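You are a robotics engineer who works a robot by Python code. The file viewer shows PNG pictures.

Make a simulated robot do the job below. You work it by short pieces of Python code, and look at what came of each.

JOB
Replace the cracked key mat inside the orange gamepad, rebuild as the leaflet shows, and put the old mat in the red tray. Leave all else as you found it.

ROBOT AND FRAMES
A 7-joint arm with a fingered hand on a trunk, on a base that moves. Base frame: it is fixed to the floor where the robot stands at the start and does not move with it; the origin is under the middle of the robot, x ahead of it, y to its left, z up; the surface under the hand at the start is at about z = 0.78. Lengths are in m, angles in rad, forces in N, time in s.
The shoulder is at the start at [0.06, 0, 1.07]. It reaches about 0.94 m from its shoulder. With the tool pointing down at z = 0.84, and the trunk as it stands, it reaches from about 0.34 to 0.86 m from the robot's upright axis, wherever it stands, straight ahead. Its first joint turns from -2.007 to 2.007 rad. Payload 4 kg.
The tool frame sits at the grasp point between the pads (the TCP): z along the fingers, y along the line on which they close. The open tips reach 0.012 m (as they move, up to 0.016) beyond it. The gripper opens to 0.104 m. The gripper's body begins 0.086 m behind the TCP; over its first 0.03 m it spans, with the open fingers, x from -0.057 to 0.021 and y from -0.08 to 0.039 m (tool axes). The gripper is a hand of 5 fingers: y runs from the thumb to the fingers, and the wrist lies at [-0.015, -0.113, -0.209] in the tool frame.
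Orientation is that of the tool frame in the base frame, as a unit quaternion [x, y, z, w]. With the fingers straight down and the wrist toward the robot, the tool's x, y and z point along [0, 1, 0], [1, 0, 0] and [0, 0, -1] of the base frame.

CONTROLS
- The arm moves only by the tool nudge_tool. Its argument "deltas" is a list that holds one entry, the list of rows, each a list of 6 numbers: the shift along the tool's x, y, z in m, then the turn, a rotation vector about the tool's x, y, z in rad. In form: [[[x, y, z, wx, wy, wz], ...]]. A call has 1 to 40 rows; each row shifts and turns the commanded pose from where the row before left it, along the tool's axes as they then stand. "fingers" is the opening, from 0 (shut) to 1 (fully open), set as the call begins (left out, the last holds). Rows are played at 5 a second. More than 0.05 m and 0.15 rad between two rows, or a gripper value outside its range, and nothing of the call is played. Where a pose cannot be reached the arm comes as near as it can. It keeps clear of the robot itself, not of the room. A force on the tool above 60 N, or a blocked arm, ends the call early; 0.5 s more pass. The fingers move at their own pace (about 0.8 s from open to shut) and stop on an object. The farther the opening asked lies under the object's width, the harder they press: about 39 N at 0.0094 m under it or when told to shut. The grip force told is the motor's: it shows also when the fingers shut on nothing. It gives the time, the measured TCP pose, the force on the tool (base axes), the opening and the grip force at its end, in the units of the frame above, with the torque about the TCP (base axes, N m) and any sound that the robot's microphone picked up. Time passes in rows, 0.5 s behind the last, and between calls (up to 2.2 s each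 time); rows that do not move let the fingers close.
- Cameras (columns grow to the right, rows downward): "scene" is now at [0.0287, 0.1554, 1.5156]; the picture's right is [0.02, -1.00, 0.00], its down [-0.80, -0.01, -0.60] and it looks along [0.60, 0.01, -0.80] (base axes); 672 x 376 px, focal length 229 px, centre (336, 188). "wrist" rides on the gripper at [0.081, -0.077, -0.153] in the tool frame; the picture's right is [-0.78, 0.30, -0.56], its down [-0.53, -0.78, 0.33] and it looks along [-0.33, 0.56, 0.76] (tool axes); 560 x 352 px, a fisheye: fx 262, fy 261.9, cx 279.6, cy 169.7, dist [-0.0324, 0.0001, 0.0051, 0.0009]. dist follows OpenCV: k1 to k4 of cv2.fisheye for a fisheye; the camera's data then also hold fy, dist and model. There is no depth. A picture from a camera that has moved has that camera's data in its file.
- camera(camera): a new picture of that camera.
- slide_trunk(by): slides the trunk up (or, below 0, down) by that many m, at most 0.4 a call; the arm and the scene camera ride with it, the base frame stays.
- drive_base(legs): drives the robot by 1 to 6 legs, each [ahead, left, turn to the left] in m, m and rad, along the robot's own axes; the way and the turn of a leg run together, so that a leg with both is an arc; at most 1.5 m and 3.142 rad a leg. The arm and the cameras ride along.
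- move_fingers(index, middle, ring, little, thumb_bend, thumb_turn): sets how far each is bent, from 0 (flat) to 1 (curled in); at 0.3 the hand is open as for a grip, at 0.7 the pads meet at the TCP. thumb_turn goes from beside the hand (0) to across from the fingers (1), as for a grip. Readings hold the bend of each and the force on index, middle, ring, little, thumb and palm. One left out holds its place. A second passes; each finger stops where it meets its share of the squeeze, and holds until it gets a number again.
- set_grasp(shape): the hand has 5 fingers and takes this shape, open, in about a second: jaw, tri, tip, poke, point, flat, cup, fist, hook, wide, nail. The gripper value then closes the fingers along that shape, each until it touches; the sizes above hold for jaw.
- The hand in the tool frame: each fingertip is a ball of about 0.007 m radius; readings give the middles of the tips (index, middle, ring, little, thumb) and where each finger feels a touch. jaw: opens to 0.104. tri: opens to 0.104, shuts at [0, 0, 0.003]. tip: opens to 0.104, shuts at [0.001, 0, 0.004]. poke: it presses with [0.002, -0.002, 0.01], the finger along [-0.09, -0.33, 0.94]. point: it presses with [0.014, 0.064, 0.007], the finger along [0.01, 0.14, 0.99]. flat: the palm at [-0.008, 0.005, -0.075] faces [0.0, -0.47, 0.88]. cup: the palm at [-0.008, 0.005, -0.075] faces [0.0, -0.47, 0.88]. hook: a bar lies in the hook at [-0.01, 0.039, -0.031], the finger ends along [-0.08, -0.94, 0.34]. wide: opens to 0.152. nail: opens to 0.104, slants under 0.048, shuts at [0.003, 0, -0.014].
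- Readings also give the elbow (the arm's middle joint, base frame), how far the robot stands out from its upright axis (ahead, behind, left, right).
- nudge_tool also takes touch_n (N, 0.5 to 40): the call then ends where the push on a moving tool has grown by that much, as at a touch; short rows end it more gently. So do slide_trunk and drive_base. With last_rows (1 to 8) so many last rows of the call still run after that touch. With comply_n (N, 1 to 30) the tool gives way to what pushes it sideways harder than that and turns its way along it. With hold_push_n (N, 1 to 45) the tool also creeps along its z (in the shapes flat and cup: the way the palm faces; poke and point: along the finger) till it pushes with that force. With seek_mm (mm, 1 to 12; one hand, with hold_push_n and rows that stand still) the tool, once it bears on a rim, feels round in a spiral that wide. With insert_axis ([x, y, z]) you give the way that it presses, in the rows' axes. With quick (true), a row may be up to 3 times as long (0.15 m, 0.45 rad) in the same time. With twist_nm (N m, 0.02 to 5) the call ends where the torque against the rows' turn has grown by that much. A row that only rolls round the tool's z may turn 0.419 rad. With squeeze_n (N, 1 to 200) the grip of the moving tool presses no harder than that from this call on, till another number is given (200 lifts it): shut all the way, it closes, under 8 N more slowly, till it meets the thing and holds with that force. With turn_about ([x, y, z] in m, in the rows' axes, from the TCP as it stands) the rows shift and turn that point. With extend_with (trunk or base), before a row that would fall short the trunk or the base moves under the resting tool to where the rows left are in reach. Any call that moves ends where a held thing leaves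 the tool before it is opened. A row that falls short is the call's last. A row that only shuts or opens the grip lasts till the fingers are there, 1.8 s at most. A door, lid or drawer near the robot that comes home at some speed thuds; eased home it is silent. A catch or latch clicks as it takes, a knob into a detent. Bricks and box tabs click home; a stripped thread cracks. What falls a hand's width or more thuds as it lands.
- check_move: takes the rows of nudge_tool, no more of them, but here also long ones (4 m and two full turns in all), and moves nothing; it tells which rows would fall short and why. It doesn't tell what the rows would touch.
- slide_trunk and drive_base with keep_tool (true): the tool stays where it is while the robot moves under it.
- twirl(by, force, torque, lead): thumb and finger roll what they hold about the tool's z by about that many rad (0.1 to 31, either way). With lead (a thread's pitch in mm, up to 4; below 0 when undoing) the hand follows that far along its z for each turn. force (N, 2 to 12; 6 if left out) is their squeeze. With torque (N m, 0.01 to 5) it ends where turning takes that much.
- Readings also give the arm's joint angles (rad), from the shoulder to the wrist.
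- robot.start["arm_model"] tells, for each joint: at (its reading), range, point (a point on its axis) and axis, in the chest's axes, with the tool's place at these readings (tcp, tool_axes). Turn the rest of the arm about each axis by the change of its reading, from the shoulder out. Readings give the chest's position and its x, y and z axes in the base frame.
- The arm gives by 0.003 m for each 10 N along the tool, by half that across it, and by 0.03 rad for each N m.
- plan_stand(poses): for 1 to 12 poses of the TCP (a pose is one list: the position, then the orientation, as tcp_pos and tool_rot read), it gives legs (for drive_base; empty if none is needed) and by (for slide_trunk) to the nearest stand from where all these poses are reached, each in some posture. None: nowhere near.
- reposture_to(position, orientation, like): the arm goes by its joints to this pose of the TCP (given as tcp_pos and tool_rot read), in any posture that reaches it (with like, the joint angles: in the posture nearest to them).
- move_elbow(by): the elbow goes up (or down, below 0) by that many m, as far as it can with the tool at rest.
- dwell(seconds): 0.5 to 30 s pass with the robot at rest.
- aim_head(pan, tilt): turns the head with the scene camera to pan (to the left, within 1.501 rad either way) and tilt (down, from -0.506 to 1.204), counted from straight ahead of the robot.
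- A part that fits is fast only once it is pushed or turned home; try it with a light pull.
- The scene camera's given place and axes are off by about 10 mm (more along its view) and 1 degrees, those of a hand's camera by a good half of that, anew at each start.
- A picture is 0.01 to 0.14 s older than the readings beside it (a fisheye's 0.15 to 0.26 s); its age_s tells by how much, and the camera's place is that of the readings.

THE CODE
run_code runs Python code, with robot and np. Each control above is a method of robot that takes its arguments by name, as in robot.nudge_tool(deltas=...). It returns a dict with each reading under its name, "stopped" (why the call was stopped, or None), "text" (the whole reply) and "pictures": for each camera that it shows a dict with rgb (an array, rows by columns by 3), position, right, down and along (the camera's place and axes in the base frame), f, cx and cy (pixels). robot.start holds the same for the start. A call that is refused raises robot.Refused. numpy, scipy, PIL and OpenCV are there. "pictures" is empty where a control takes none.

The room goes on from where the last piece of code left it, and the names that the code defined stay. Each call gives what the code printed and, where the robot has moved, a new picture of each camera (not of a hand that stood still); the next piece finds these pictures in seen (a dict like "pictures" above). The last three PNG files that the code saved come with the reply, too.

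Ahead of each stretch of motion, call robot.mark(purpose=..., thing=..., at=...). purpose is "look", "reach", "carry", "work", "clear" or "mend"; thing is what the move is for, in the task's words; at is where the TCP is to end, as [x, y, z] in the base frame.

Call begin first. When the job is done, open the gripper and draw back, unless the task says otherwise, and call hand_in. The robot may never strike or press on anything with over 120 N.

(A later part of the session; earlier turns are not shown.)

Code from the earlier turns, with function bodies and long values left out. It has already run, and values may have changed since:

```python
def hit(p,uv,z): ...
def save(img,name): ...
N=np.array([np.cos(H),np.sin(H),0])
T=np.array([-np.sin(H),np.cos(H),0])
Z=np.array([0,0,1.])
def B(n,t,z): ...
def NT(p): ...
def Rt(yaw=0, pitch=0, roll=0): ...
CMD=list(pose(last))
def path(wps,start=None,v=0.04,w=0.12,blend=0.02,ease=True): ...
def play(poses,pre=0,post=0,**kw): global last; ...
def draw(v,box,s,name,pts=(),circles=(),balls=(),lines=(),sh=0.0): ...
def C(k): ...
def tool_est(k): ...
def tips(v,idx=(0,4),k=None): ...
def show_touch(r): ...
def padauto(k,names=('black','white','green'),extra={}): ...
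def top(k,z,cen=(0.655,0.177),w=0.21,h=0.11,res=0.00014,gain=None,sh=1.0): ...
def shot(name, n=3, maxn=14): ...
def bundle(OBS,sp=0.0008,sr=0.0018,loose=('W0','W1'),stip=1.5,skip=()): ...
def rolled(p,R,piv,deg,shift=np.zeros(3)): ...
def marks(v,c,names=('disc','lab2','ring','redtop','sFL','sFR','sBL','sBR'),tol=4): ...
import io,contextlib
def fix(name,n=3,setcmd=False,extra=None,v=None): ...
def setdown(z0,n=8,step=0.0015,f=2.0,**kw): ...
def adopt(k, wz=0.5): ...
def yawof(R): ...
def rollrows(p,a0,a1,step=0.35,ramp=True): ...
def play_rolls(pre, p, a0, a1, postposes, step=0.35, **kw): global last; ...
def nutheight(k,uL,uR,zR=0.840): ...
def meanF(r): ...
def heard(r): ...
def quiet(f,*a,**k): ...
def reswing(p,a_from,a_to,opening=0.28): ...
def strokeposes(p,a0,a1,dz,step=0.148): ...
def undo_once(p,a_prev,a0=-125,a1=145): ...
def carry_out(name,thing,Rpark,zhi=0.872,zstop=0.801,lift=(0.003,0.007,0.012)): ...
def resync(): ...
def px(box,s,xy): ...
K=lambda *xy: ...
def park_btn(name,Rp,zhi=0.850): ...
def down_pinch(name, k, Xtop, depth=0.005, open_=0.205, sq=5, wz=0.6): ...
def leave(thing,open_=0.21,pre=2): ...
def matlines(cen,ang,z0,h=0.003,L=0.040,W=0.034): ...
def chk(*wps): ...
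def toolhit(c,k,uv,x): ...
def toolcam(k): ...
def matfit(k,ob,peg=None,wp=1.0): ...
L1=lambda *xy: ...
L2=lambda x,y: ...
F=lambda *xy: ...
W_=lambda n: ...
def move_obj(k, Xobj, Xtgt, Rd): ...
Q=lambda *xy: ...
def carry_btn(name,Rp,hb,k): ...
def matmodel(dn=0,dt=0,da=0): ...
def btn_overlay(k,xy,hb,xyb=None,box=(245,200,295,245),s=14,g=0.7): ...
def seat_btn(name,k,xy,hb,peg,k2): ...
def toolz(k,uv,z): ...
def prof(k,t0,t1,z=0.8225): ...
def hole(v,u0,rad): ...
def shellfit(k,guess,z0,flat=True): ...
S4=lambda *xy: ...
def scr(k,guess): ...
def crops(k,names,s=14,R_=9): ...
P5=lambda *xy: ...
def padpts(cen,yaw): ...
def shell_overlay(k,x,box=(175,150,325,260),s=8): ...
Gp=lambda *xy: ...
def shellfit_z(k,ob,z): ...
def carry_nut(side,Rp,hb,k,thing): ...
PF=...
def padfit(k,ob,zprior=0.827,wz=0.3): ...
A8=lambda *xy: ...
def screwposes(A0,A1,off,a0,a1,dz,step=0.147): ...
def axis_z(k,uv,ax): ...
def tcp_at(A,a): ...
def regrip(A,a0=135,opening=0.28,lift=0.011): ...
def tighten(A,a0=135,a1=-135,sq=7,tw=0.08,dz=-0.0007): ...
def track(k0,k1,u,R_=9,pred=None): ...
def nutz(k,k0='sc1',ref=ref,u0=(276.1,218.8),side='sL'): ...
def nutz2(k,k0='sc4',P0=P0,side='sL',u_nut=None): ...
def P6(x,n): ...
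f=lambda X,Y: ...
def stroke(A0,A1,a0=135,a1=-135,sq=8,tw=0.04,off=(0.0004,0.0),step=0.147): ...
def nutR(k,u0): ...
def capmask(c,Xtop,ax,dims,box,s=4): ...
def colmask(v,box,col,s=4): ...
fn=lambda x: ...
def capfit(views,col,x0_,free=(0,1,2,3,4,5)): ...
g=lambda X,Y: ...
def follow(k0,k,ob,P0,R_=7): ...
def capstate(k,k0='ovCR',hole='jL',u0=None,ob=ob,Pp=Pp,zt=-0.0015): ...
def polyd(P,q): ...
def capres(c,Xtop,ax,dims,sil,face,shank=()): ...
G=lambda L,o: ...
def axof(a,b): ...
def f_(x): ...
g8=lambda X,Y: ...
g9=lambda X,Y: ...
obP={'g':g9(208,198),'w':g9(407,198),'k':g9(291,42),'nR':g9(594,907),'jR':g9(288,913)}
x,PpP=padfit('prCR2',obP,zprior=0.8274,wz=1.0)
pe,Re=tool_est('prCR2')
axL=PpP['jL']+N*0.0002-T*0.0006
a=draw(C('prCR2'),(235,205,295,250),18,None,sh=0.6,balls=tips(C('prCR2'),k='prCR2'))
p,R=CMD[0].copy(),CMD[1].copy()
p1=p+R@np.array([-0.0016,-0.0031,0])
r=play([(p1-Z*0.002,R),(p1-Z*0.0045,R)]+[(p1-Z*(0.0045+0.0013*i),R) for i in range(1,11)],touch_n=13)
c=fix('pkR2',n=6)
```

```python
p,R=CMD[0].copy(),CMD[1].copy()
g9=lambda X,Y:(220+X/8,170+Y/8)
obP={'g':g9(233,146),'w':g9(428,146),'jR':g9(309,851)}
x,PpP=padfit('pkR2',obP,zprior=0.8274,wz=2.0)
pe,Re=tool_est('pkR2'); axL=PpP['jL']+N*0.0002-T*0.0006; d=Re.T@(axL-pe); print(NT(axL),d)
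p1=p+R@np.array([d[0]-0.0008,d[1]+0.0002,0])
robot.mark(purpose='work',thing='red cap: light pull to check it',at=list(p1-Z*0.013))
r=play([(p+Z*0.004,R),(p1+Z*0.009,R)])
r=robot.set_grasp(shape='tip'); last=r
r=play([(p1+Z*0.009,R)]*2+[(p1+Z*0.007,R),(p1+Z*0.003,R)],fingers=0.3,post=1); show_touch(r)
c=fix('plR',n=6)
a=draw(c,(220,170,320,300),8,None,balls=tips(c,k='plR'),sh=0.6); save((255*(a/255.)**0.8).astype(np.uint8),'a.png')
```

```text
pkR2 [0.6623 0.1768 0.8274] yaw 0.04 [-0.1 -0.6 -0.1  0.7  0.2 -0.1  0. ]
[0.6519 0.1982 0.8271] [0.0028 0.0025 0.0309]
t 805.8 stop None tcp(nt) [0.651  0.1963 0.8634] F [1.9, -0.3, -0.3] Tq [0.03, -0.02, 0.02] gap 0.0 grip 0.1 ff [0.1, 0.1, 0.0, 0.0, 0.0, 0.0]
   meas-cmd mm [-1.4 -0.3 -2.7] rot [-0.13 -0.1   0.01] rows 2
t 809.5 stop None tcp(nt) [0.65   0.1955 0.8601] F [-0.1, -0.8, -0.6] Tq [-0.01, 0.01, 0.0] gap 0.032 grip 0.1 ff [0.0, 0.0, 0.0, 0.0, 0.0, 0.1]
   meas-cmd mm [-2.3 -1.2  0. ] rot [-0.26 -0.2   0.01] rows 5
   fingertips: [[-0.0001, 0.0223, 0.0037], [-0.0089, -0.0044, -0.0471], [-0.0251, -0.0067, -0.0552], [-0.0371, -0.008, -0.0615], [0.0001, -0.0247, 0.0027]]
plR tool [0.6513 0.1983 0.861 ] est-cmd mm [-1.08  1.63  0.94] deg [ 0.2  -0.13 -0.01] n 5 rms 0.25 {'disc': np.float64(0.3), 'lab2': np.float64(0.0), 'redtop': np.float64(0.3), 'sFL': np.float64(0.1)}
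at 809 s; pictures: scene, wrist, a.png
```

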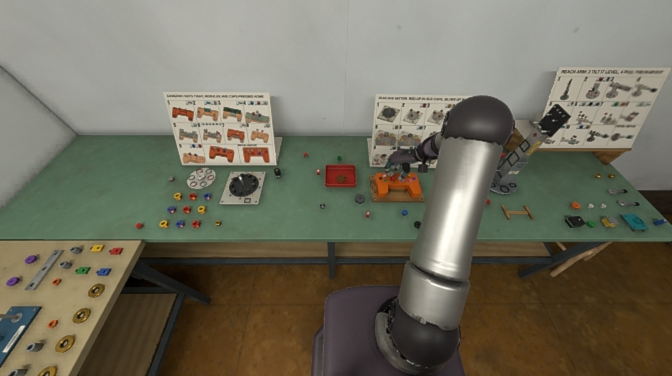

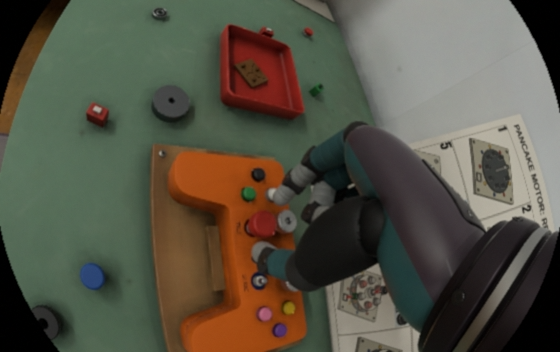

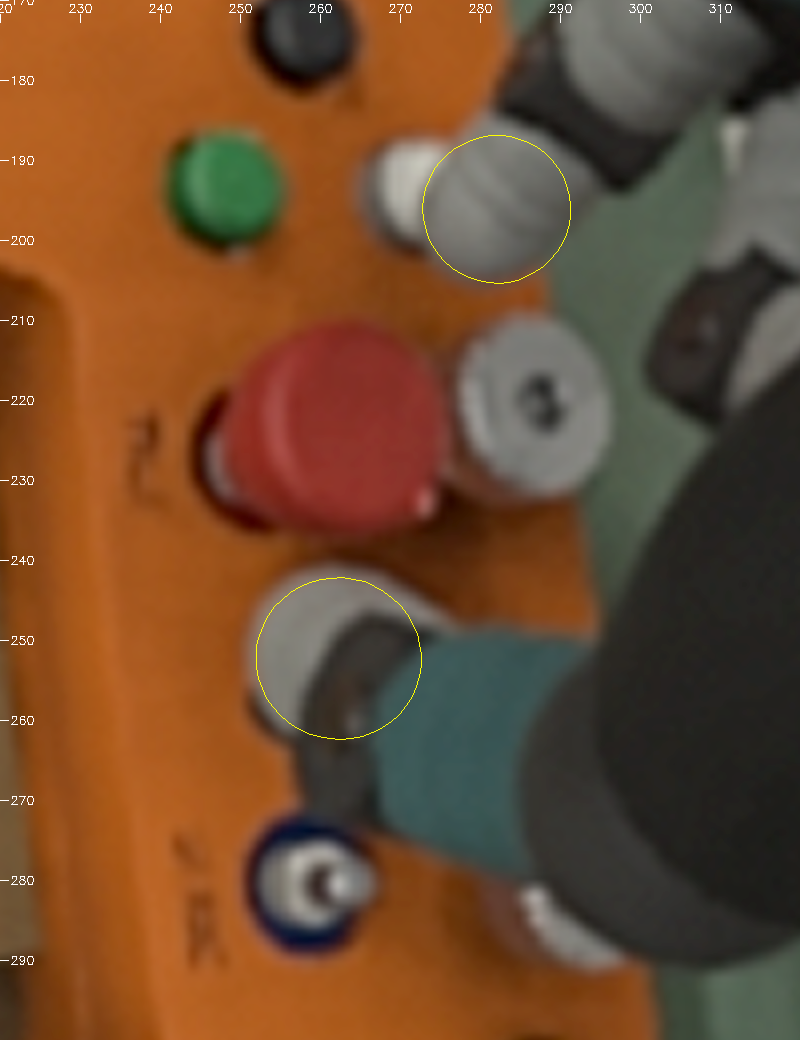

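```python
pe,Re=tool_est('plR'); X=hit(C('plR'),(265.2,222.8),0.8465); d=Re.T@(X-pe); print(NT(X),d)
p,R=CMD[0].copy(),CMD[1].copy()
p1=p+R@np.array([d[0]-0.0008,d[1]-0.0001,d[2]+0.0018]); h=p[2]-p1[2]
r=play([(p1+Z*h*f,R) for f in (0.75,0.42,0.15,0.0)],post=0)
r=play([],post=4,fingers=0.0,squeeze_n=6); show_touch(r)
c=fix('plR2',n=6)
r=play([(p1+Z*0.0006*i,R) for i in range(1,8)],touch_n=2.0); show_touch(r)
if r['stopped']: CMD[0]=np.array([p1[0],p1[1],r['tcp_pos'][2]])
c=fix('plR3',n=6)
save(np.hstack([draw(C(k),(225,175,320,295),7,None,sh=0.6) for k in ('plR2','plR3')]),'a.png')
```

```text
[0.6517 0.1992 0.8465] [0.0001 0.001  0.0145]
t 810.7 stop None tcp(nt) [0.6538 0.1965 0.843 ] F [0.9, 0.1, 0.2] Tq [0.0, -0.01, 0.01] gap 0.032 grip 0.1 ff [0.1, 0.0, 0.0, 0.2, 0.0, 0.0]
   meas-cmd mm [ 0.5 -0.5 -0.8] rot [-0.26 -0.2   0.01] rows 4
t 812.5 stop None tcp(nt) [0.654  0.1967 0.8433] F [0.9, 0.0, 1.6] Tq [0.0, 0.02, 0.0] gap 0.0189 grip 5.7 ff [5.3, 0.0, 0.0, 0.0, 5.0, 0.0]
   meas-cmd mm [ 0.6 -0.4 -0.5] rot [-0.26 -0.2   0.01] rows 4
   > mean force: [0.05, -0.06, 0.64]
   > touch: [[-0.0006, 0.0091, 0.0045], -, -, -, [0.0, -0.01, 0.0025]]
   fingertips: [[0.0006, 0.0144, 0.0041], [-0.0075, -0.0041, -0.0562], [-0.0257, -0.007, -0.0631], [-0.0356, -0.0079, -0.0685], [0.0006, -0.0161, 0.003]]
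   touch: [[-0.0006, 0.0091, 0.0045], -, -, -, [0.0, -0.01, 0.0025]]
plR2 tool [0.6529 0.1984 0.844 ] est-cmd mm [-0.42  1.35  0.23] deg [ 0.19 -0.14 -0.02] n 5 rms 0.29 {'disc': np.float64(0.3), 'lab2': np.float64(0.1), 'redtop': np.float64(0.5), 'sFL': np.float64(0.2)}
t 814.2 stop stopped in row 6: the force on the tool changed by as much as was asked; the commanded pose now lies on the row's line, as far along as the tool got tcp(nt) [0.6525 0.1959 0.8444] F [0.2, -0.9, -0.2] Tq [0.02, 0.0, -0.04] gap 0.0186 grip 6.0 ff [4.7, 0.1, 0.1, 0.1, 4.8, 0.0]
   meas-cmd mm [0. 0. 0.] rot [-0.26 -0.2   0.01] rows 7
   > touch: [[0.0002, 0.0101, 0.0045], -, -, -, [-0.0004, -0.0104, 0.0031]]
   > stopped in row 6: the force on the tool changed by as much as was asked; the commanded pose now lies on the row's line, as far along as the tool got
   fingertips: [[0.0006, 0.0144, 0.0041], [-0.0078, -0.0021, -0.0592], [-0.0246, -0.0039, -0.066], [-0.0374, -0.0054, -0.071], [-0.0003, -0.0162, 0.0029]]
   touch: [[0.0002, 0.0101, 0.0045], -, -, -, [-0.0004, -0.0104, 0.0031]]
plR3 tool [0.6534 0.1982 0.8449] est-cmd mm [0.   1.12 0.54] deg [ 0.17 -0.12 -0.01] n 5 rms 0.27 {'disc': np.float64(0.3), 'lab2': np.float64(0.1), 'redtop': np.float64(0.4), 'sFL': np.float64(0.1)}
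at 814 s; pictures: scene, wrist, a.png
```

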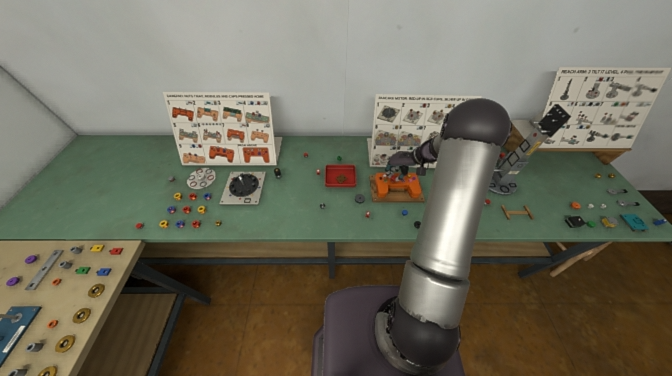

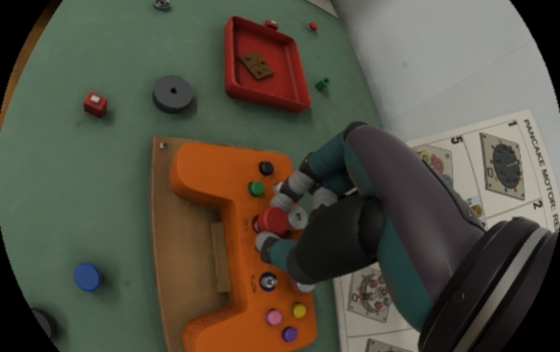

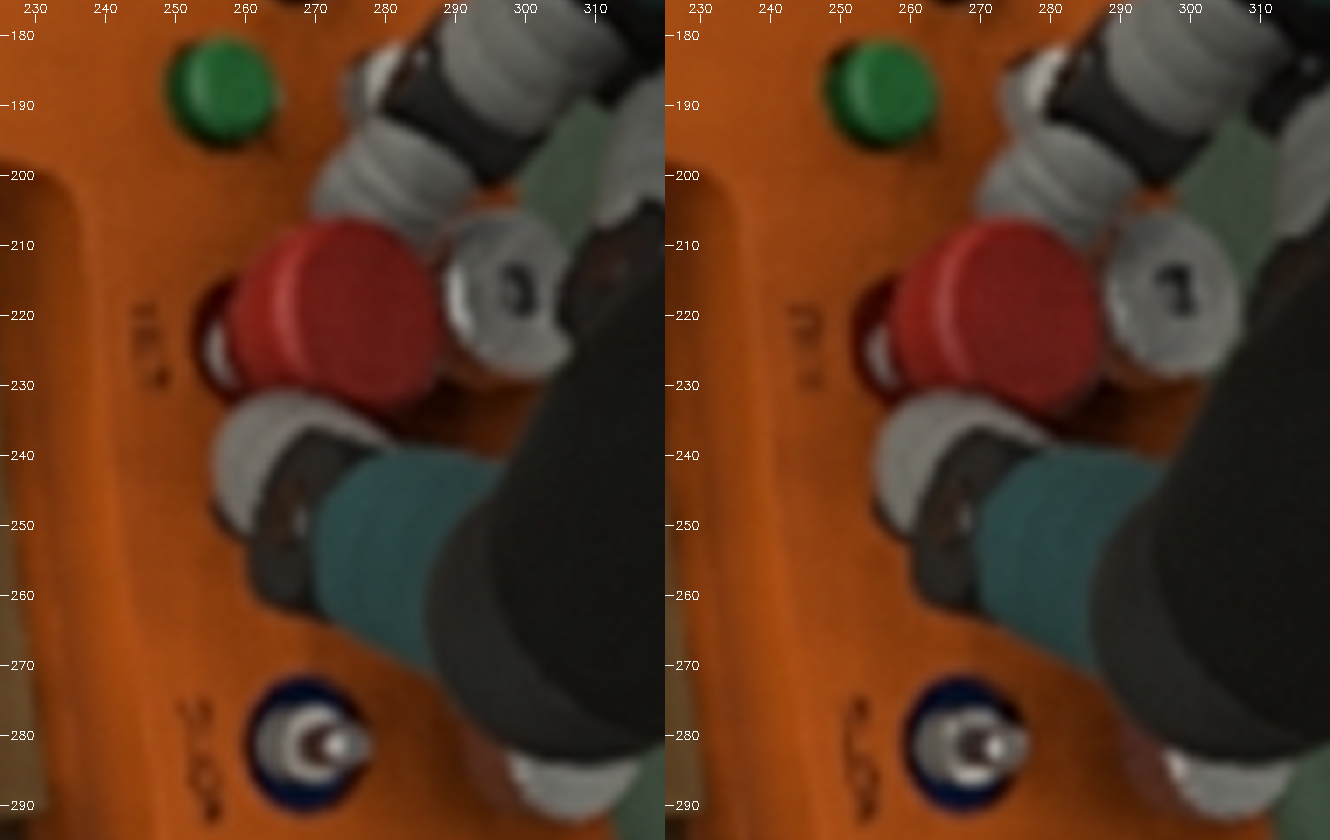

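```python
adopt('plR3',wz=0.5)
r=leave('red cap',open_=0.3,pre=2)
tgt=B(0.5225,0.1625,0.810)
robot.mark(purpose='reach',thing='blue cap',at=list(B(0.5225,0.1625,0.796)))
p=CMD[0].copy()
ps=path([(B(0.635,0.193,0.873),Rt(60)),(B(0.56,0.172,0.862),Rt(60)),(B(0.526,0.163,0.835),Rt(60)),(tgt,Rt(60))],v=0.03,w=0.12,blend=0.015)
r=play(ps,post=1); show_touch(r)
c=fix('preCB',n=6)
draw(c,(200,150,350,290),7,'a.png',pts=[B(0.5225,0.1625,0.798)],balls=tips(c,k='preCB'))
pe,Re=tool_est('preCB')
for zt in (797,798.5):
    x=capfit(['preCB'],'blue',[522.5,162.5,zt,10.3,7,5.5],free=(0,1,3,5)); print('  tool',(Re.T@(B(*(x[:3]*1e-3))-pe)).round(4))
```

```text
t 816.5 stop None tcp(nt) [0.6532 0.1969 0.8621] F [0.5, 0.3, -1.1] Tq [-0.01, 0.0, 0.01] gap 0.0304 grip 0.1 ff [0.0, 0.0, 0.0, 0.0, 0.0, 0.0]
   meas-cmd mm [-0.2 -1.3 -0.6] rot [-0.13 -0.1   0.01] rows 5
t 818.6 stop None tcp(nt) [0.5222 0.1604 0.8103] F [0.2, -0.6, 0.4] Tq [0.0, -0.01, 0.0] gap 0.0304 grip 0.1 ff [0.1, 0.0, 0.0, 0.0, 0.0, 0.0]
   meas-cmd mm [-0.3 -2.1  0.3] rot [-0.24 -0.08  0.01] rows 9
   fingertips: [[0.0007, 0.0219, 0.0041], [-0.0074, -0.0042, -0.0473], [-0.0253, -0.0075, -0.0551], [-0.0362, -0.0092, -0.0607], [0.0007, -0.0228, 0.0031]]
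preCB tool [0.523  0.1622 0.8125] est-cmd mm [ 0.46 -0.35  2.49] deg [ 0.39 -0.15  0.01] n 5 rms 0.49 {'disc': np.float64(0.3), 'lab2': np.float64(0.5), 'ring': np.float64(0.4), 'redtop': np.float64(0.5), 'sFR': np.float64(0.7)}
blue ['preCB'] [523.35 163.51 797.    10.38   7.     6.67]
  tool [0.0003 0.0013 0.0155]
blue ['preCB'] [522.42 163.28 798.5   10.28   7.     5.87]
  tool [0.001  0.0006 0.014 ]
at 819 s; pictures: scene, wrist, a.png
```

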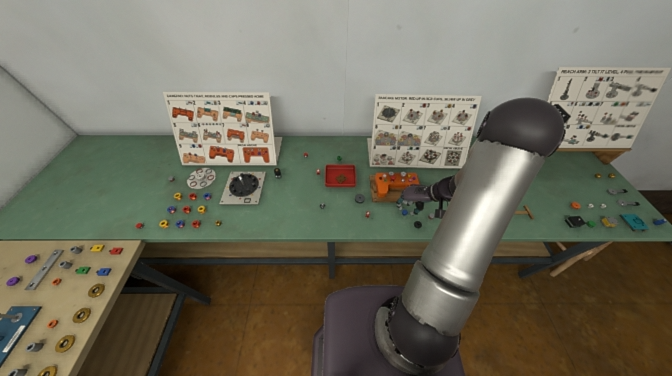

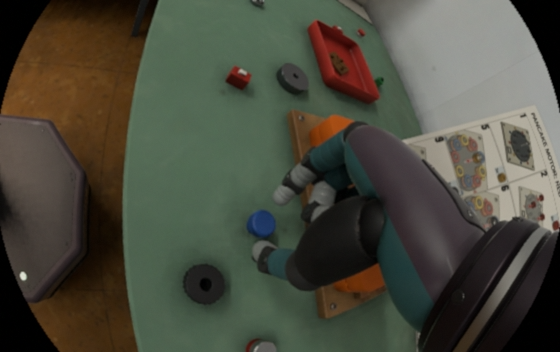

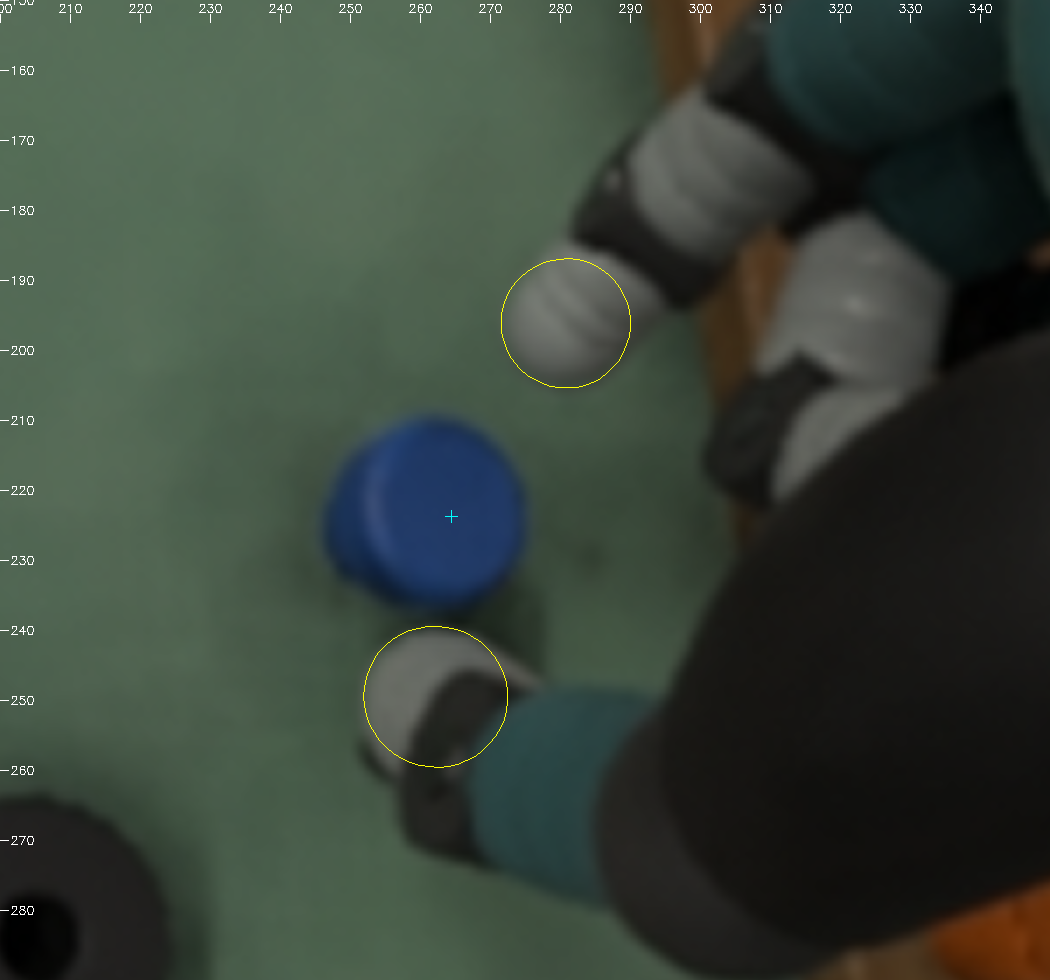

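```python
p,R=CMD[0].copy(),CMD[1].copy()
p1=p+R@np.array([0.0004,0.0003,0.0143])
r=play([(p1+Z*0.0143*f,R) for f in (0.8,0.5,0.22,0.06,0.0)],post=1)
r=play([],post=3,fingers=0.0,squeeze_n=6); show_touch(r)
c=fix('gripCB',n=6)
save(np.hstack([draw(C(k),(230,180,320,270),7,None,balls=tips(C(k),k=k)) for k in ('gripCR','gripCB')]),'b.png')
ff=r['finger forces']
if min(ff[0],ff[4])>2.5 and 0.012<r['finger_gap']<0.022:
    p,R=CMD[0].copy(),CMD[1].copy()
    tp=B(0.6520,0.1530,0.8545)-R@np.array([0.0005,-0.0006,0])
    robot.mark(purpose='carry',thing='blue cap',at=list(tp-Z*0.009))
    a=p.copy()+N*0.01; a[2]=0.845; m=(p+tp)/2; m[2]=0.872; b=tp+Z*0.015
    r=play([(p+Z*h,R) for h in (0.003,0.010)]+path([(a,R),(m,R),(b,R),(tp,R)],start=(p+Z*0.010,R),v=0.028,w=0.12,blend=0.012),post=1); show_touch(r)
    c=fix('ovCB',n=6)
    xp=np.r_[0.6620,0.1768,0.8275,np.radians(0.1),0,0]
    draw(c,(200,120,340,290),7,'a.png',pts=[P6(xp,n) for n in PF],sh=0.5)
```

```text
t 820.1 stop None tcp(nt) [0.5217 0.1606 0.7939] F [0.4, -0.3, -0.1] Tq [0.03, 0.0, -0.02] gap 0.0304 grip 0.0 ff [0.0, 0.0, 0.0, 0.0, 0.0, 0.1]
   meas-cmd mm [-0.6 -2.4 -1.8] rot [-0.26 -0.2   0.01] rows 6
t 821.9 stop None tcp(nt) [0.5217 0.1607 0.7939] F [0.1, -0.6, 0.1] Tq [-0.04, 0.01, 0.01] gap 0.0155 grip 5.8 ff [5.8, 0.1, 0.0, 0.1, 5.8, 0.0]
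   meas-cmd mm [-0.6 -2.3 -1.8] rot [-0.26 -0.2   0.01] rows 3
   > mean force: [0.06, -0.06, 0.04]
   > touch: [[0.0006, 0.0081, 0.0045], -, -, -, [0.0, -0.0125, 0.003]]
   fingertips: [[-0.0001, 0.0126, 0.0042], [-0.008, -0.0027, -0.0555], [-0.0248, -0.0067, -0.0648], [-0.0356, -0.0072, -0.0697], [0.0005, -0.0181, 0.0025]]
   touch: [[0.0006, 0.0081, 0.0045], -, -, -, [0.0, -0.0125, 0.003]]
gripCB tool [0.523  0.1627 0.795 ] est-cmd mm [ 0.67 -0.27 -0.69] deg [ 0.37 -0.17 -0.01] n 6 rms 0.83 {'disc': np.float64(0.4), 'lab2': np.float64(0.7), 'ring': np.float64(0.2), 'redtop': np.float64(0.6), 'sFL': np.float64(1.5), 'sFR': np.float64(0.9)}
t 824.6 stop None tcp(nt) [0.653  0.1499 0.853 ] F [0.5, 0.1, -0.4] Tq [-0.05, 0.03, -0.01] gap 0.0155 grip 5.6 ff [5.8, 0.0, 0.0, 0.0, 5.8, 0.0]
   meas-cmd mm [ 0.3 -3.3 -1.5] rot [-0.24 -0.08  0.01] rows 12
   > touch: [[0.0016, 0.0076, 0.0037], -, -, -, [0.0001, -0.0122, 0.0033]]
   fingertips: [[-0.0001, 0.0126, 0.0042], [-0.0082, -0.0022, -0.0581], [-0.0255, -0.0035, -0.0663], [-0.0367, -0.0063, -0.0702], [0.0005, -0.0181, 0.0025]]
   touch: [[0.0016, 0.0076, 0.0037], -, -, -, [0.0001, -0.0122, 0.0033]]
ovCB tool [0.6528 0.1528 0.8562] est-cmd mm [ 0.06 -0.43  1.72] deg [ 0.17 -0.1   0.09] n 6 rms 0.20 {'disc': np.float64(0.2), 'lab2': np.float64(0.1), 'ring': np.float64(0.3), 'redtop': np.float64(0.3), 'sFL': np.float64(0.2), 'sFR': np.float64(0.1)}
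at 825 s; pictures: scene, wrist, b.png, a.png
```

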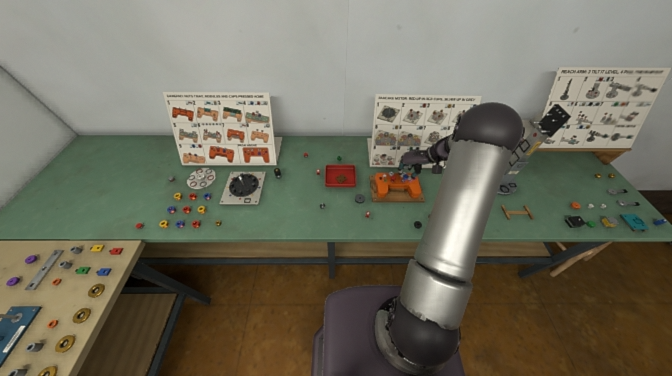

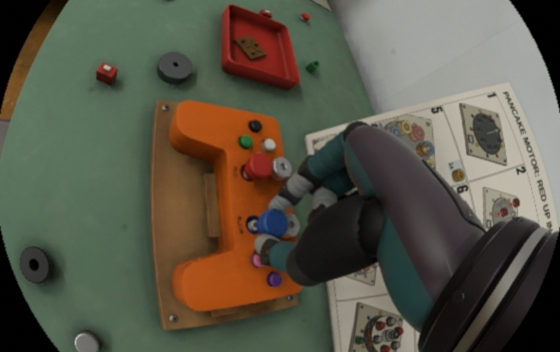

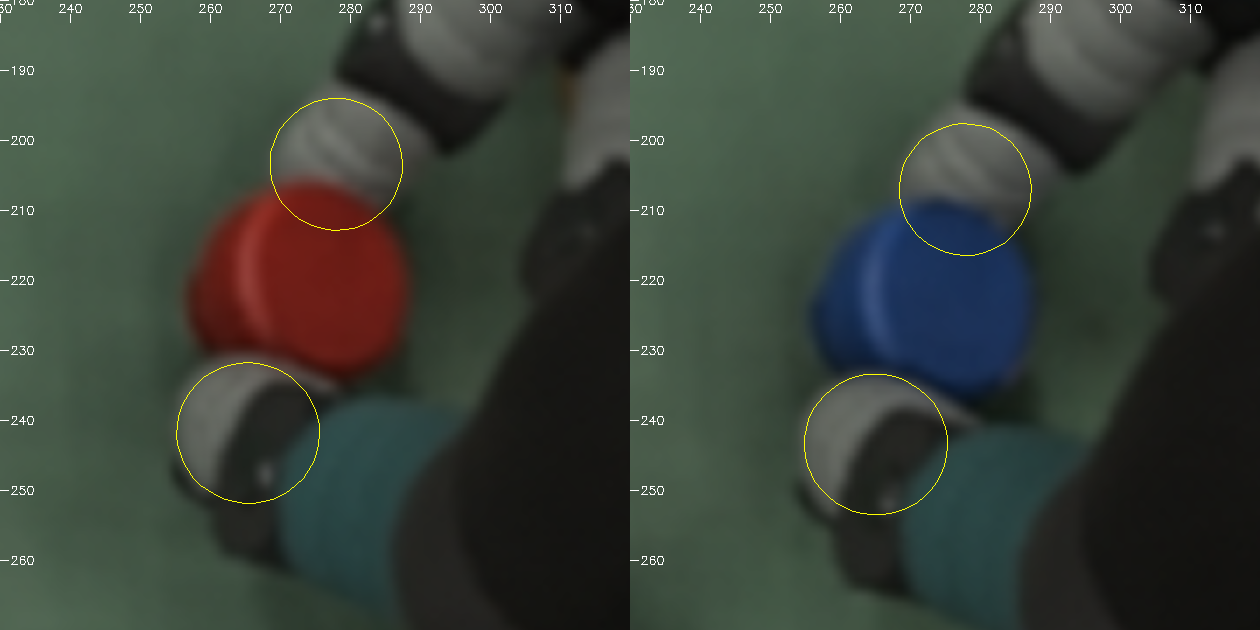

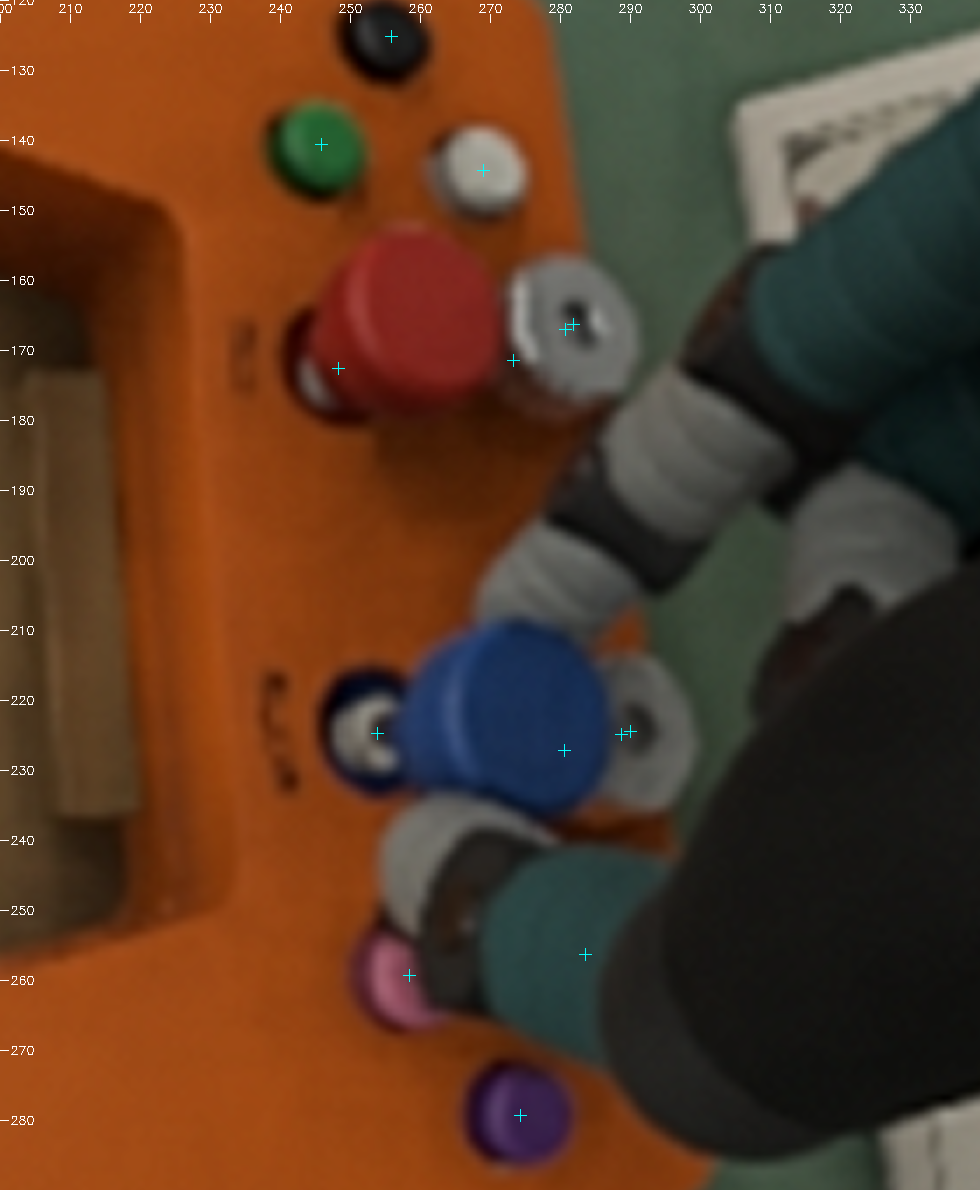

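```python
g=lambda X,Y:(200+X/7,120+Y/7)
obB={'k':g(391,38),'g':g(322,146),'w':g(484,170),'nL':g(580,324),'pu':g(526,1116),'nR':g(636,731),'jR':g(375,730)}
x,PpB=padfit('ovCB',obB,zprior=0.8274,wz=0.5)
uB=g(526,717); print(uB)
pe,Re=tool_est('ovCB')
for zt in (-0.0035,-0.0025,-0.0015,-0.0005):
    nb=toolz('ovCB',uB,zt); Xb=pe+Re@(nb+np.array([0,0,0.017]))
    print(zt,nb.round(4),'bottom-hole mm',(NT(Xb-PpB['jR'])*1000).round(1))
ims=[draw(C(k),(240,200,300,245),13,None,sh=0.8) for k in ('ovCR2','ovCB')]
save((255*(np.hstack(ims)/255.)**0.7).astype(np.uint8),'a.png')
```

```text
ovCB [0.6624 0.1767 0.8276] yaw 0.28 [ 0.2 -0.3  0.1 -0.2  0.1  0.  -0.7  0.1 -0.2 -0.2 -0.3 -0.   0.7  0.5  0.1]
(275.1428571428571, 222.42857142857144)
-0.0035 [ 0.0017 -0.0031 -0.0035] bottom-hole mm [-2.2 -3.6 15.4]
-0.0025 [ 0.0012 -0.0026 -0.0025] bottom-hole mm [-1.5 -3.5 14.4]
-0.0015 [ 0.0007 -0.0021 -0.0015] bottom-hole mm [-0.8 -3.3 13.5]
-0.0005 [ 0.0002 -0.0017 -0.0005] bottom-hole mm [-0.1 -3.1 12.5]
at 825 s; pictures: a.png
```

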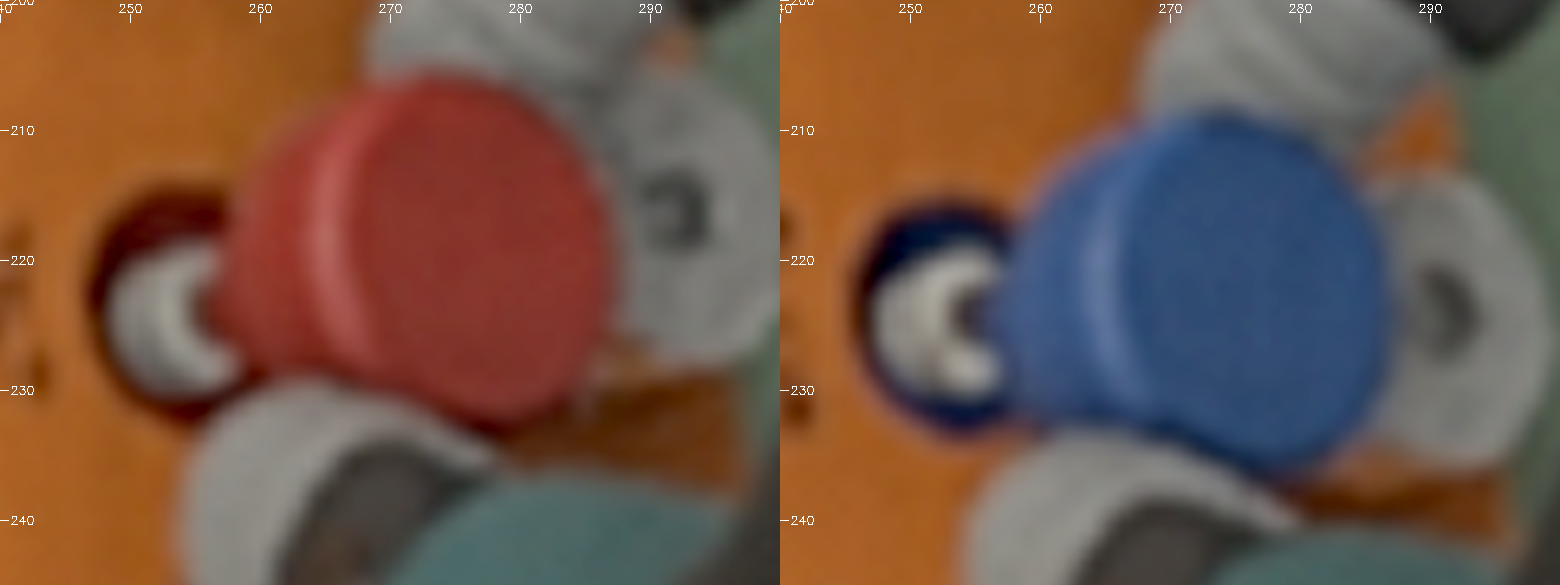

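```python
p,R=CMD[0].copy(),CMD[1].copy()
p1=p+N*0.0007+T*0.0030
r=play([(p*0.3+p1*0.7-Z*0.001,R),(p1-Z*0.003,R),(p1-Z*0.004,R)],post=1)
c=fix('ovCB2',n=6)
obB2={n:obB[n] for n in ('k','g','w','nL','pu')}
def capstate(k,k0,hole,u0,ob,Pp,zt=-0.0015):
    ob2=follow(k0,k,ob,Pp)
    with contextlib.redirect_stdout(io.StringIO()): x_a,Pa=padfit(k0,ob,zprior=0.8275,wz=1.0)
    x2,Pp2=padfit(k,ob2,zprior=0.8275,wz=1.0); H=Pp2[hole]+Pp[hole]-Pa[hole]
    u=track(k0,k,u0,R_=12); pe,Re=tool_est(k); nb=toolz(k,u,zt); Xb=pe+Re@(nb+np.array([0,0,0.017]))
    z_,e=axis_z(k,u,H+N*0.0002-T*0.0003)
    print('cap px',u.round(1),'bottom-hole',(NT(Xb-H)*1000).round(1),'| on axis: top z %.4f miss %.1f'%(z_,e*1000)); return H
H=capstate('ovCB2','ovCB','jR',uB,obB2,PpB)
ims=[draw(C(k),(240,200,300,245),13,None,sh=0.8) for k in ('ovCR2','ovCB2')]
save((255*(np.hstack(ims)/255.)**0.7).astype(np.uint8),'a.png')
```

```text
t 825.6 stop None tcp(nt) [0.6517 0.1545 0.849 ] F [0.2, 0.7, -0.6] Tq [0.0, 0.01, 0.02] gap 0.0155 grip 6.0 ff [5.7, 0.0, 0.1, 0.0, 5.8, 0.0]
   meas-cmd mm [-1.7 -1.8 -1.5] rot [-0.26 -0.2   0.01] rows 4
   > touch: [[0.0012, 0.0086, 0.0032], -, -, -, [-0.0004, -0.0116, 0.0024]]
ovCB2 tool [0.6532 0.1564 0.8508] est-cmd mm [-0.25  0.09  0.31] deg [ 0.16 -0.14  0.06] n 6 rms 0.18 {'disc': np.float64(0.1), 'lab2': np.float64(0.1), 'ring': np.float64(0.2), 'redtop': np.float64(0.3), 'sFL': np.float64(0.0), 'sFR': np.float64(0.2)}
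ovCB2 [0.6624 0.1766 0.8277] yaw 0.59 [ 0.1 -0.2  0.1  0.1  0.2  0.3 -0.6  0.   0.1 -0.2  0.2]
cap px [275.1 222.5] bottom-hole [-0.5  0.2  7.9] | on axis: top z 0.8514 miss 0.6
at 826 s; pictures: scene, wrist, a.png
```

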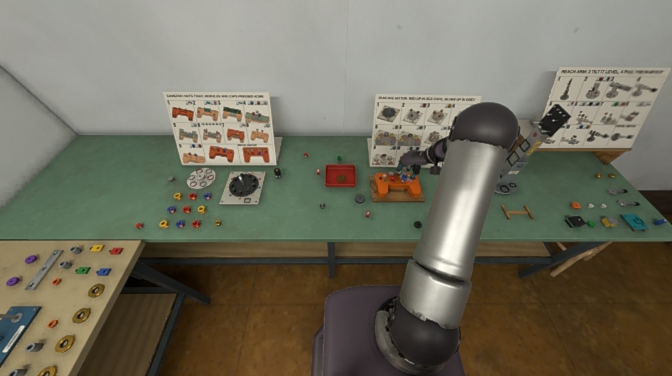

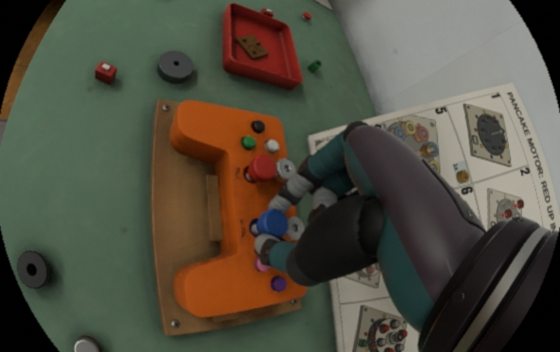

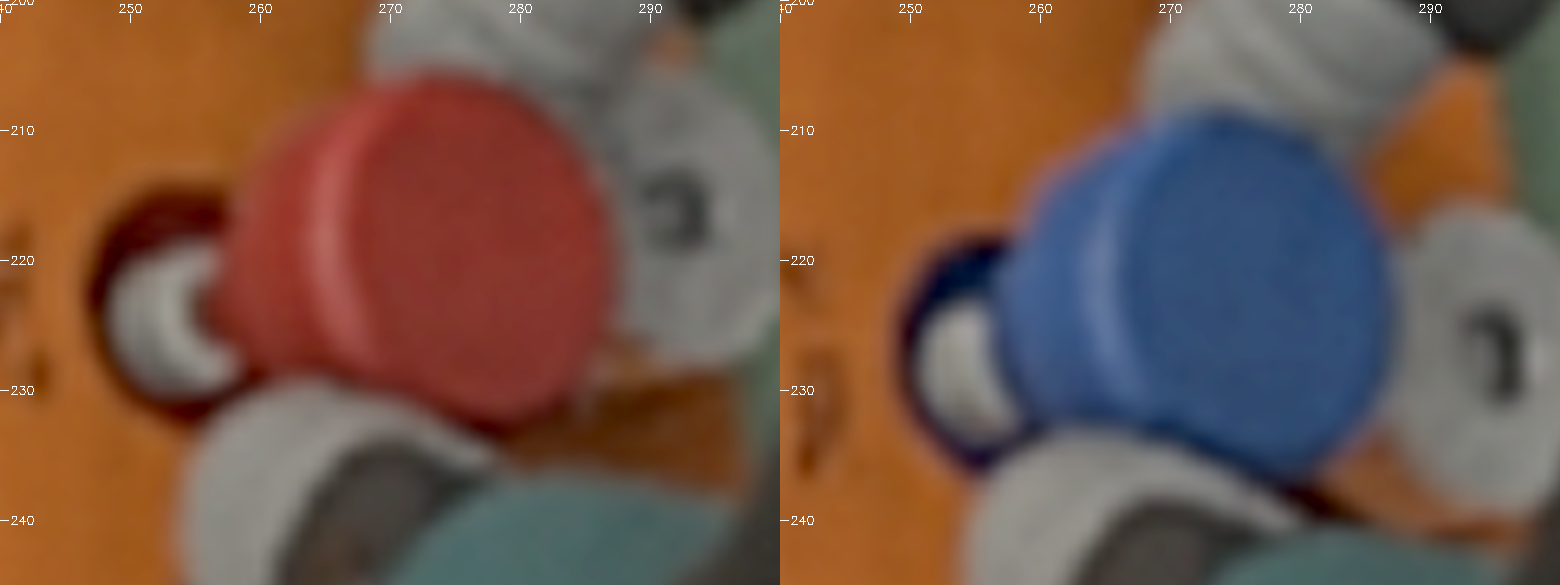

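```python
p,R=CMD[0].copy(),CMD[1].copy()
p1=p+N*0.0006-T*0.0007
robot.mark(purpose='work',thing='blue cap: press it home',at=list(p1-Z*0.006))
hs=np.cumsum([0.0002,0.0006]+[0.001]*7)
r=play([(p1-Z*h,R) for h in hs],touch_n=8.0,post=2); show_touch(r)
if r['stopped']: CMD[0]=np.array([p1[0],p1[1],r['tcp_pos'][2]])
c=fix('inCB',n=6); H=capstate('inCB','ovCB','jR',uB,obB2,PpB)
ims=[draw(C(k),(240,200,300,245),13,None,sh=0.8) for k in ('gripR3','inCB')]
save((255*(np.hstack(ims)/255.)**0.7).astype(np.uint8),'a.png')
```

```text
t 827.9 stop None tcp(nt) [0.6542 0.1521 0.8418] F [0.6, 0.1, 2.0] Tq [-0.02, 0.03, 0.02] gap 0.0155 grip 5.7 ff [6.2, 0.1, 0.0, 0.0, 5.8, 0.1]
   meas-cmd mm [ 0.2 -3.5 -0.9] rot [-0.26 -0.2   0.01] rows 11
   > mean force: [-0.1, 0.6, 2.09]
   > touch: [[0.0008, 0.0092, 0.0037], -, -, -, [0.0001, -0.0125, 0.0027]]
   > heard: snap
   fingertips: [[-0.0001, 0.0126, 0.0042], [-0.0082, -0.0022, -0.0581], [-0.0255, -0.0035, -0.0663], [-0.0367, -0.0063, -0.0702], [0.0005, -0.0181, 0.0025]]
   touch: [[0.0008, 0.0092, 0.0037], -, -, -, [0.0001, -0.0125, 0.0027]]
inCB tool [0.654  0.1555 0.8436] est-cmd mm [-0.02 -0.06  0.89] deg [ 0.2  -0.19  0.07] n 5 rms 0.35 {'disc': np.float64(0.2), 'lab2': np.float64(0.0), 'redtop': np.float64(0.7), 'sFL': np.float64(0.3), 'sFR': np.float64(0.1)}
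inCB [0.6622 0.1763 0.8278] yaw 0.61 [ 0.2 -0.3  0.1  0.   0.3  0.1 -0.9  0.6  0.2 -0.4  0.3]
cap px [275.4 222.1] bottom-hole [ 0.9 -0.1  0.6] | on axis: top z 0.8459 miss 0.0
at 828 s; pictures: scene, wrist, a.png
```

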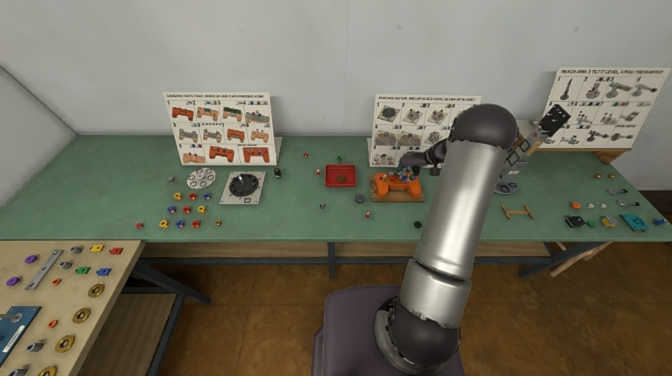

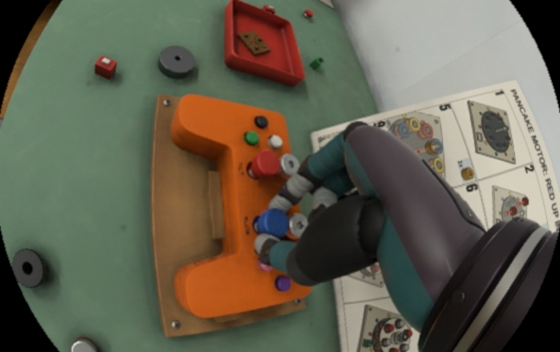

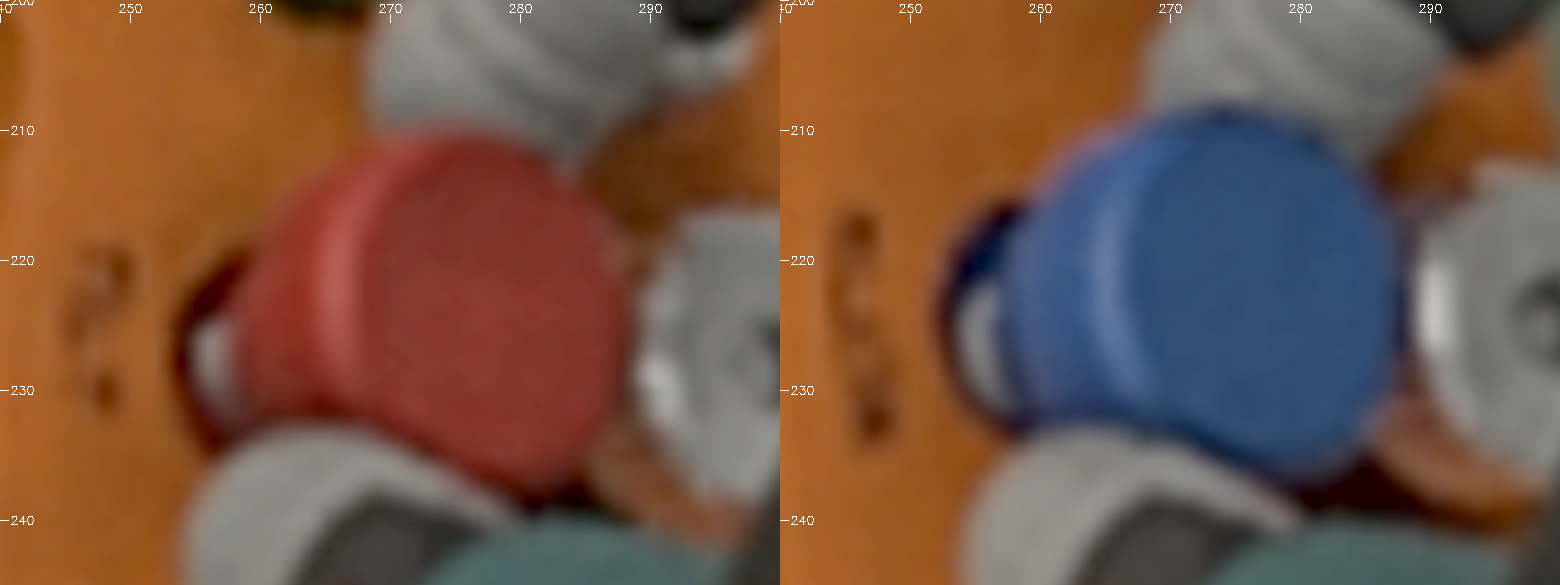

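```python
p,R=CMD[0].copy(),CMD[1].copy()
robot.mark(purpose='work',thing='blue cap: light pull to check it',at=list(p+Z*0.002))
r=play([(p+Z*0.0007*i,R) for i in range(1,9)],touch_n=3.9); show_touch(r)
if r['stopped']: CMD[0]=np.array([p[0],p[1],r['tcp_pos'][2]])
c=fix('plB',n=6); H=capstate('plB','ovCB','jR',uB,obB2,PpB)
ims=[draw(C(k),(240,200,300,245),13,None,sh=0.8) for k in ('inCB','plB')]
save((255*(np.hstack(ims)/255.)**0.7).astype(np.uint8),'a.png')
```

```text
t 830.1 stop None tcp(nt) [0.6539 0.1544 0.8475] F [-1.0, 1.4, -3.4] Tq [0.02, 0.0, -0.01] gap 0.0147 grip 6.2 ff [5.9, 0.0, 0.1, 0.0, 5.0, 0.1]
   meas-cmd mm [-0.2 -1.2 -0.8] rot [-0.26 -0.2   0.01] rows 8
   > touch: [[0.001, 0.0092, 0.0048], -, -, -, [0.0008, -0.0122, 0.0025]]
   > heard: snap
   fingertips: [[0.0, 0.0144, 0.0046], [-0.0082, -0.0022, -0.0581], [-0.0255, -0.0035, -0.0663], [-0.0367, -0.0063, -0.0702], [0.0005, -0.0181, 0.0025]]
   touch: [[0.001, 0.0092, 0.0048], -, -, -, [0.0008, -0.0122, 0.0025]]
plB tool [0.6536 0.1562 0.8475] est-cmd mm [-0.45  0.65 -0.83] deg [ 0.14 -0.14  0.04] n 5 rms 0.21 {'disc': np.float64(0.1), 'lab2': np.float64(0.1), 'redtop': np.float64(0.4), 'sFL': np.float64(0.2), 'sFR': np.float64(0.2)}
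plB [0.6629 0.1769 0.8286] yaw 2.13 [ 0.  -0.2  0.3  0.6 -0.   0.6 -0.6  0.5 -0.2 -1.3  1.1]
cap px [274.6 221.9] bottom-hole [-1.5  0.5  3.6] | on axis: top z 0.8468 miss 1.1
at 830 s; pictures: scene, wrist, a.png
```

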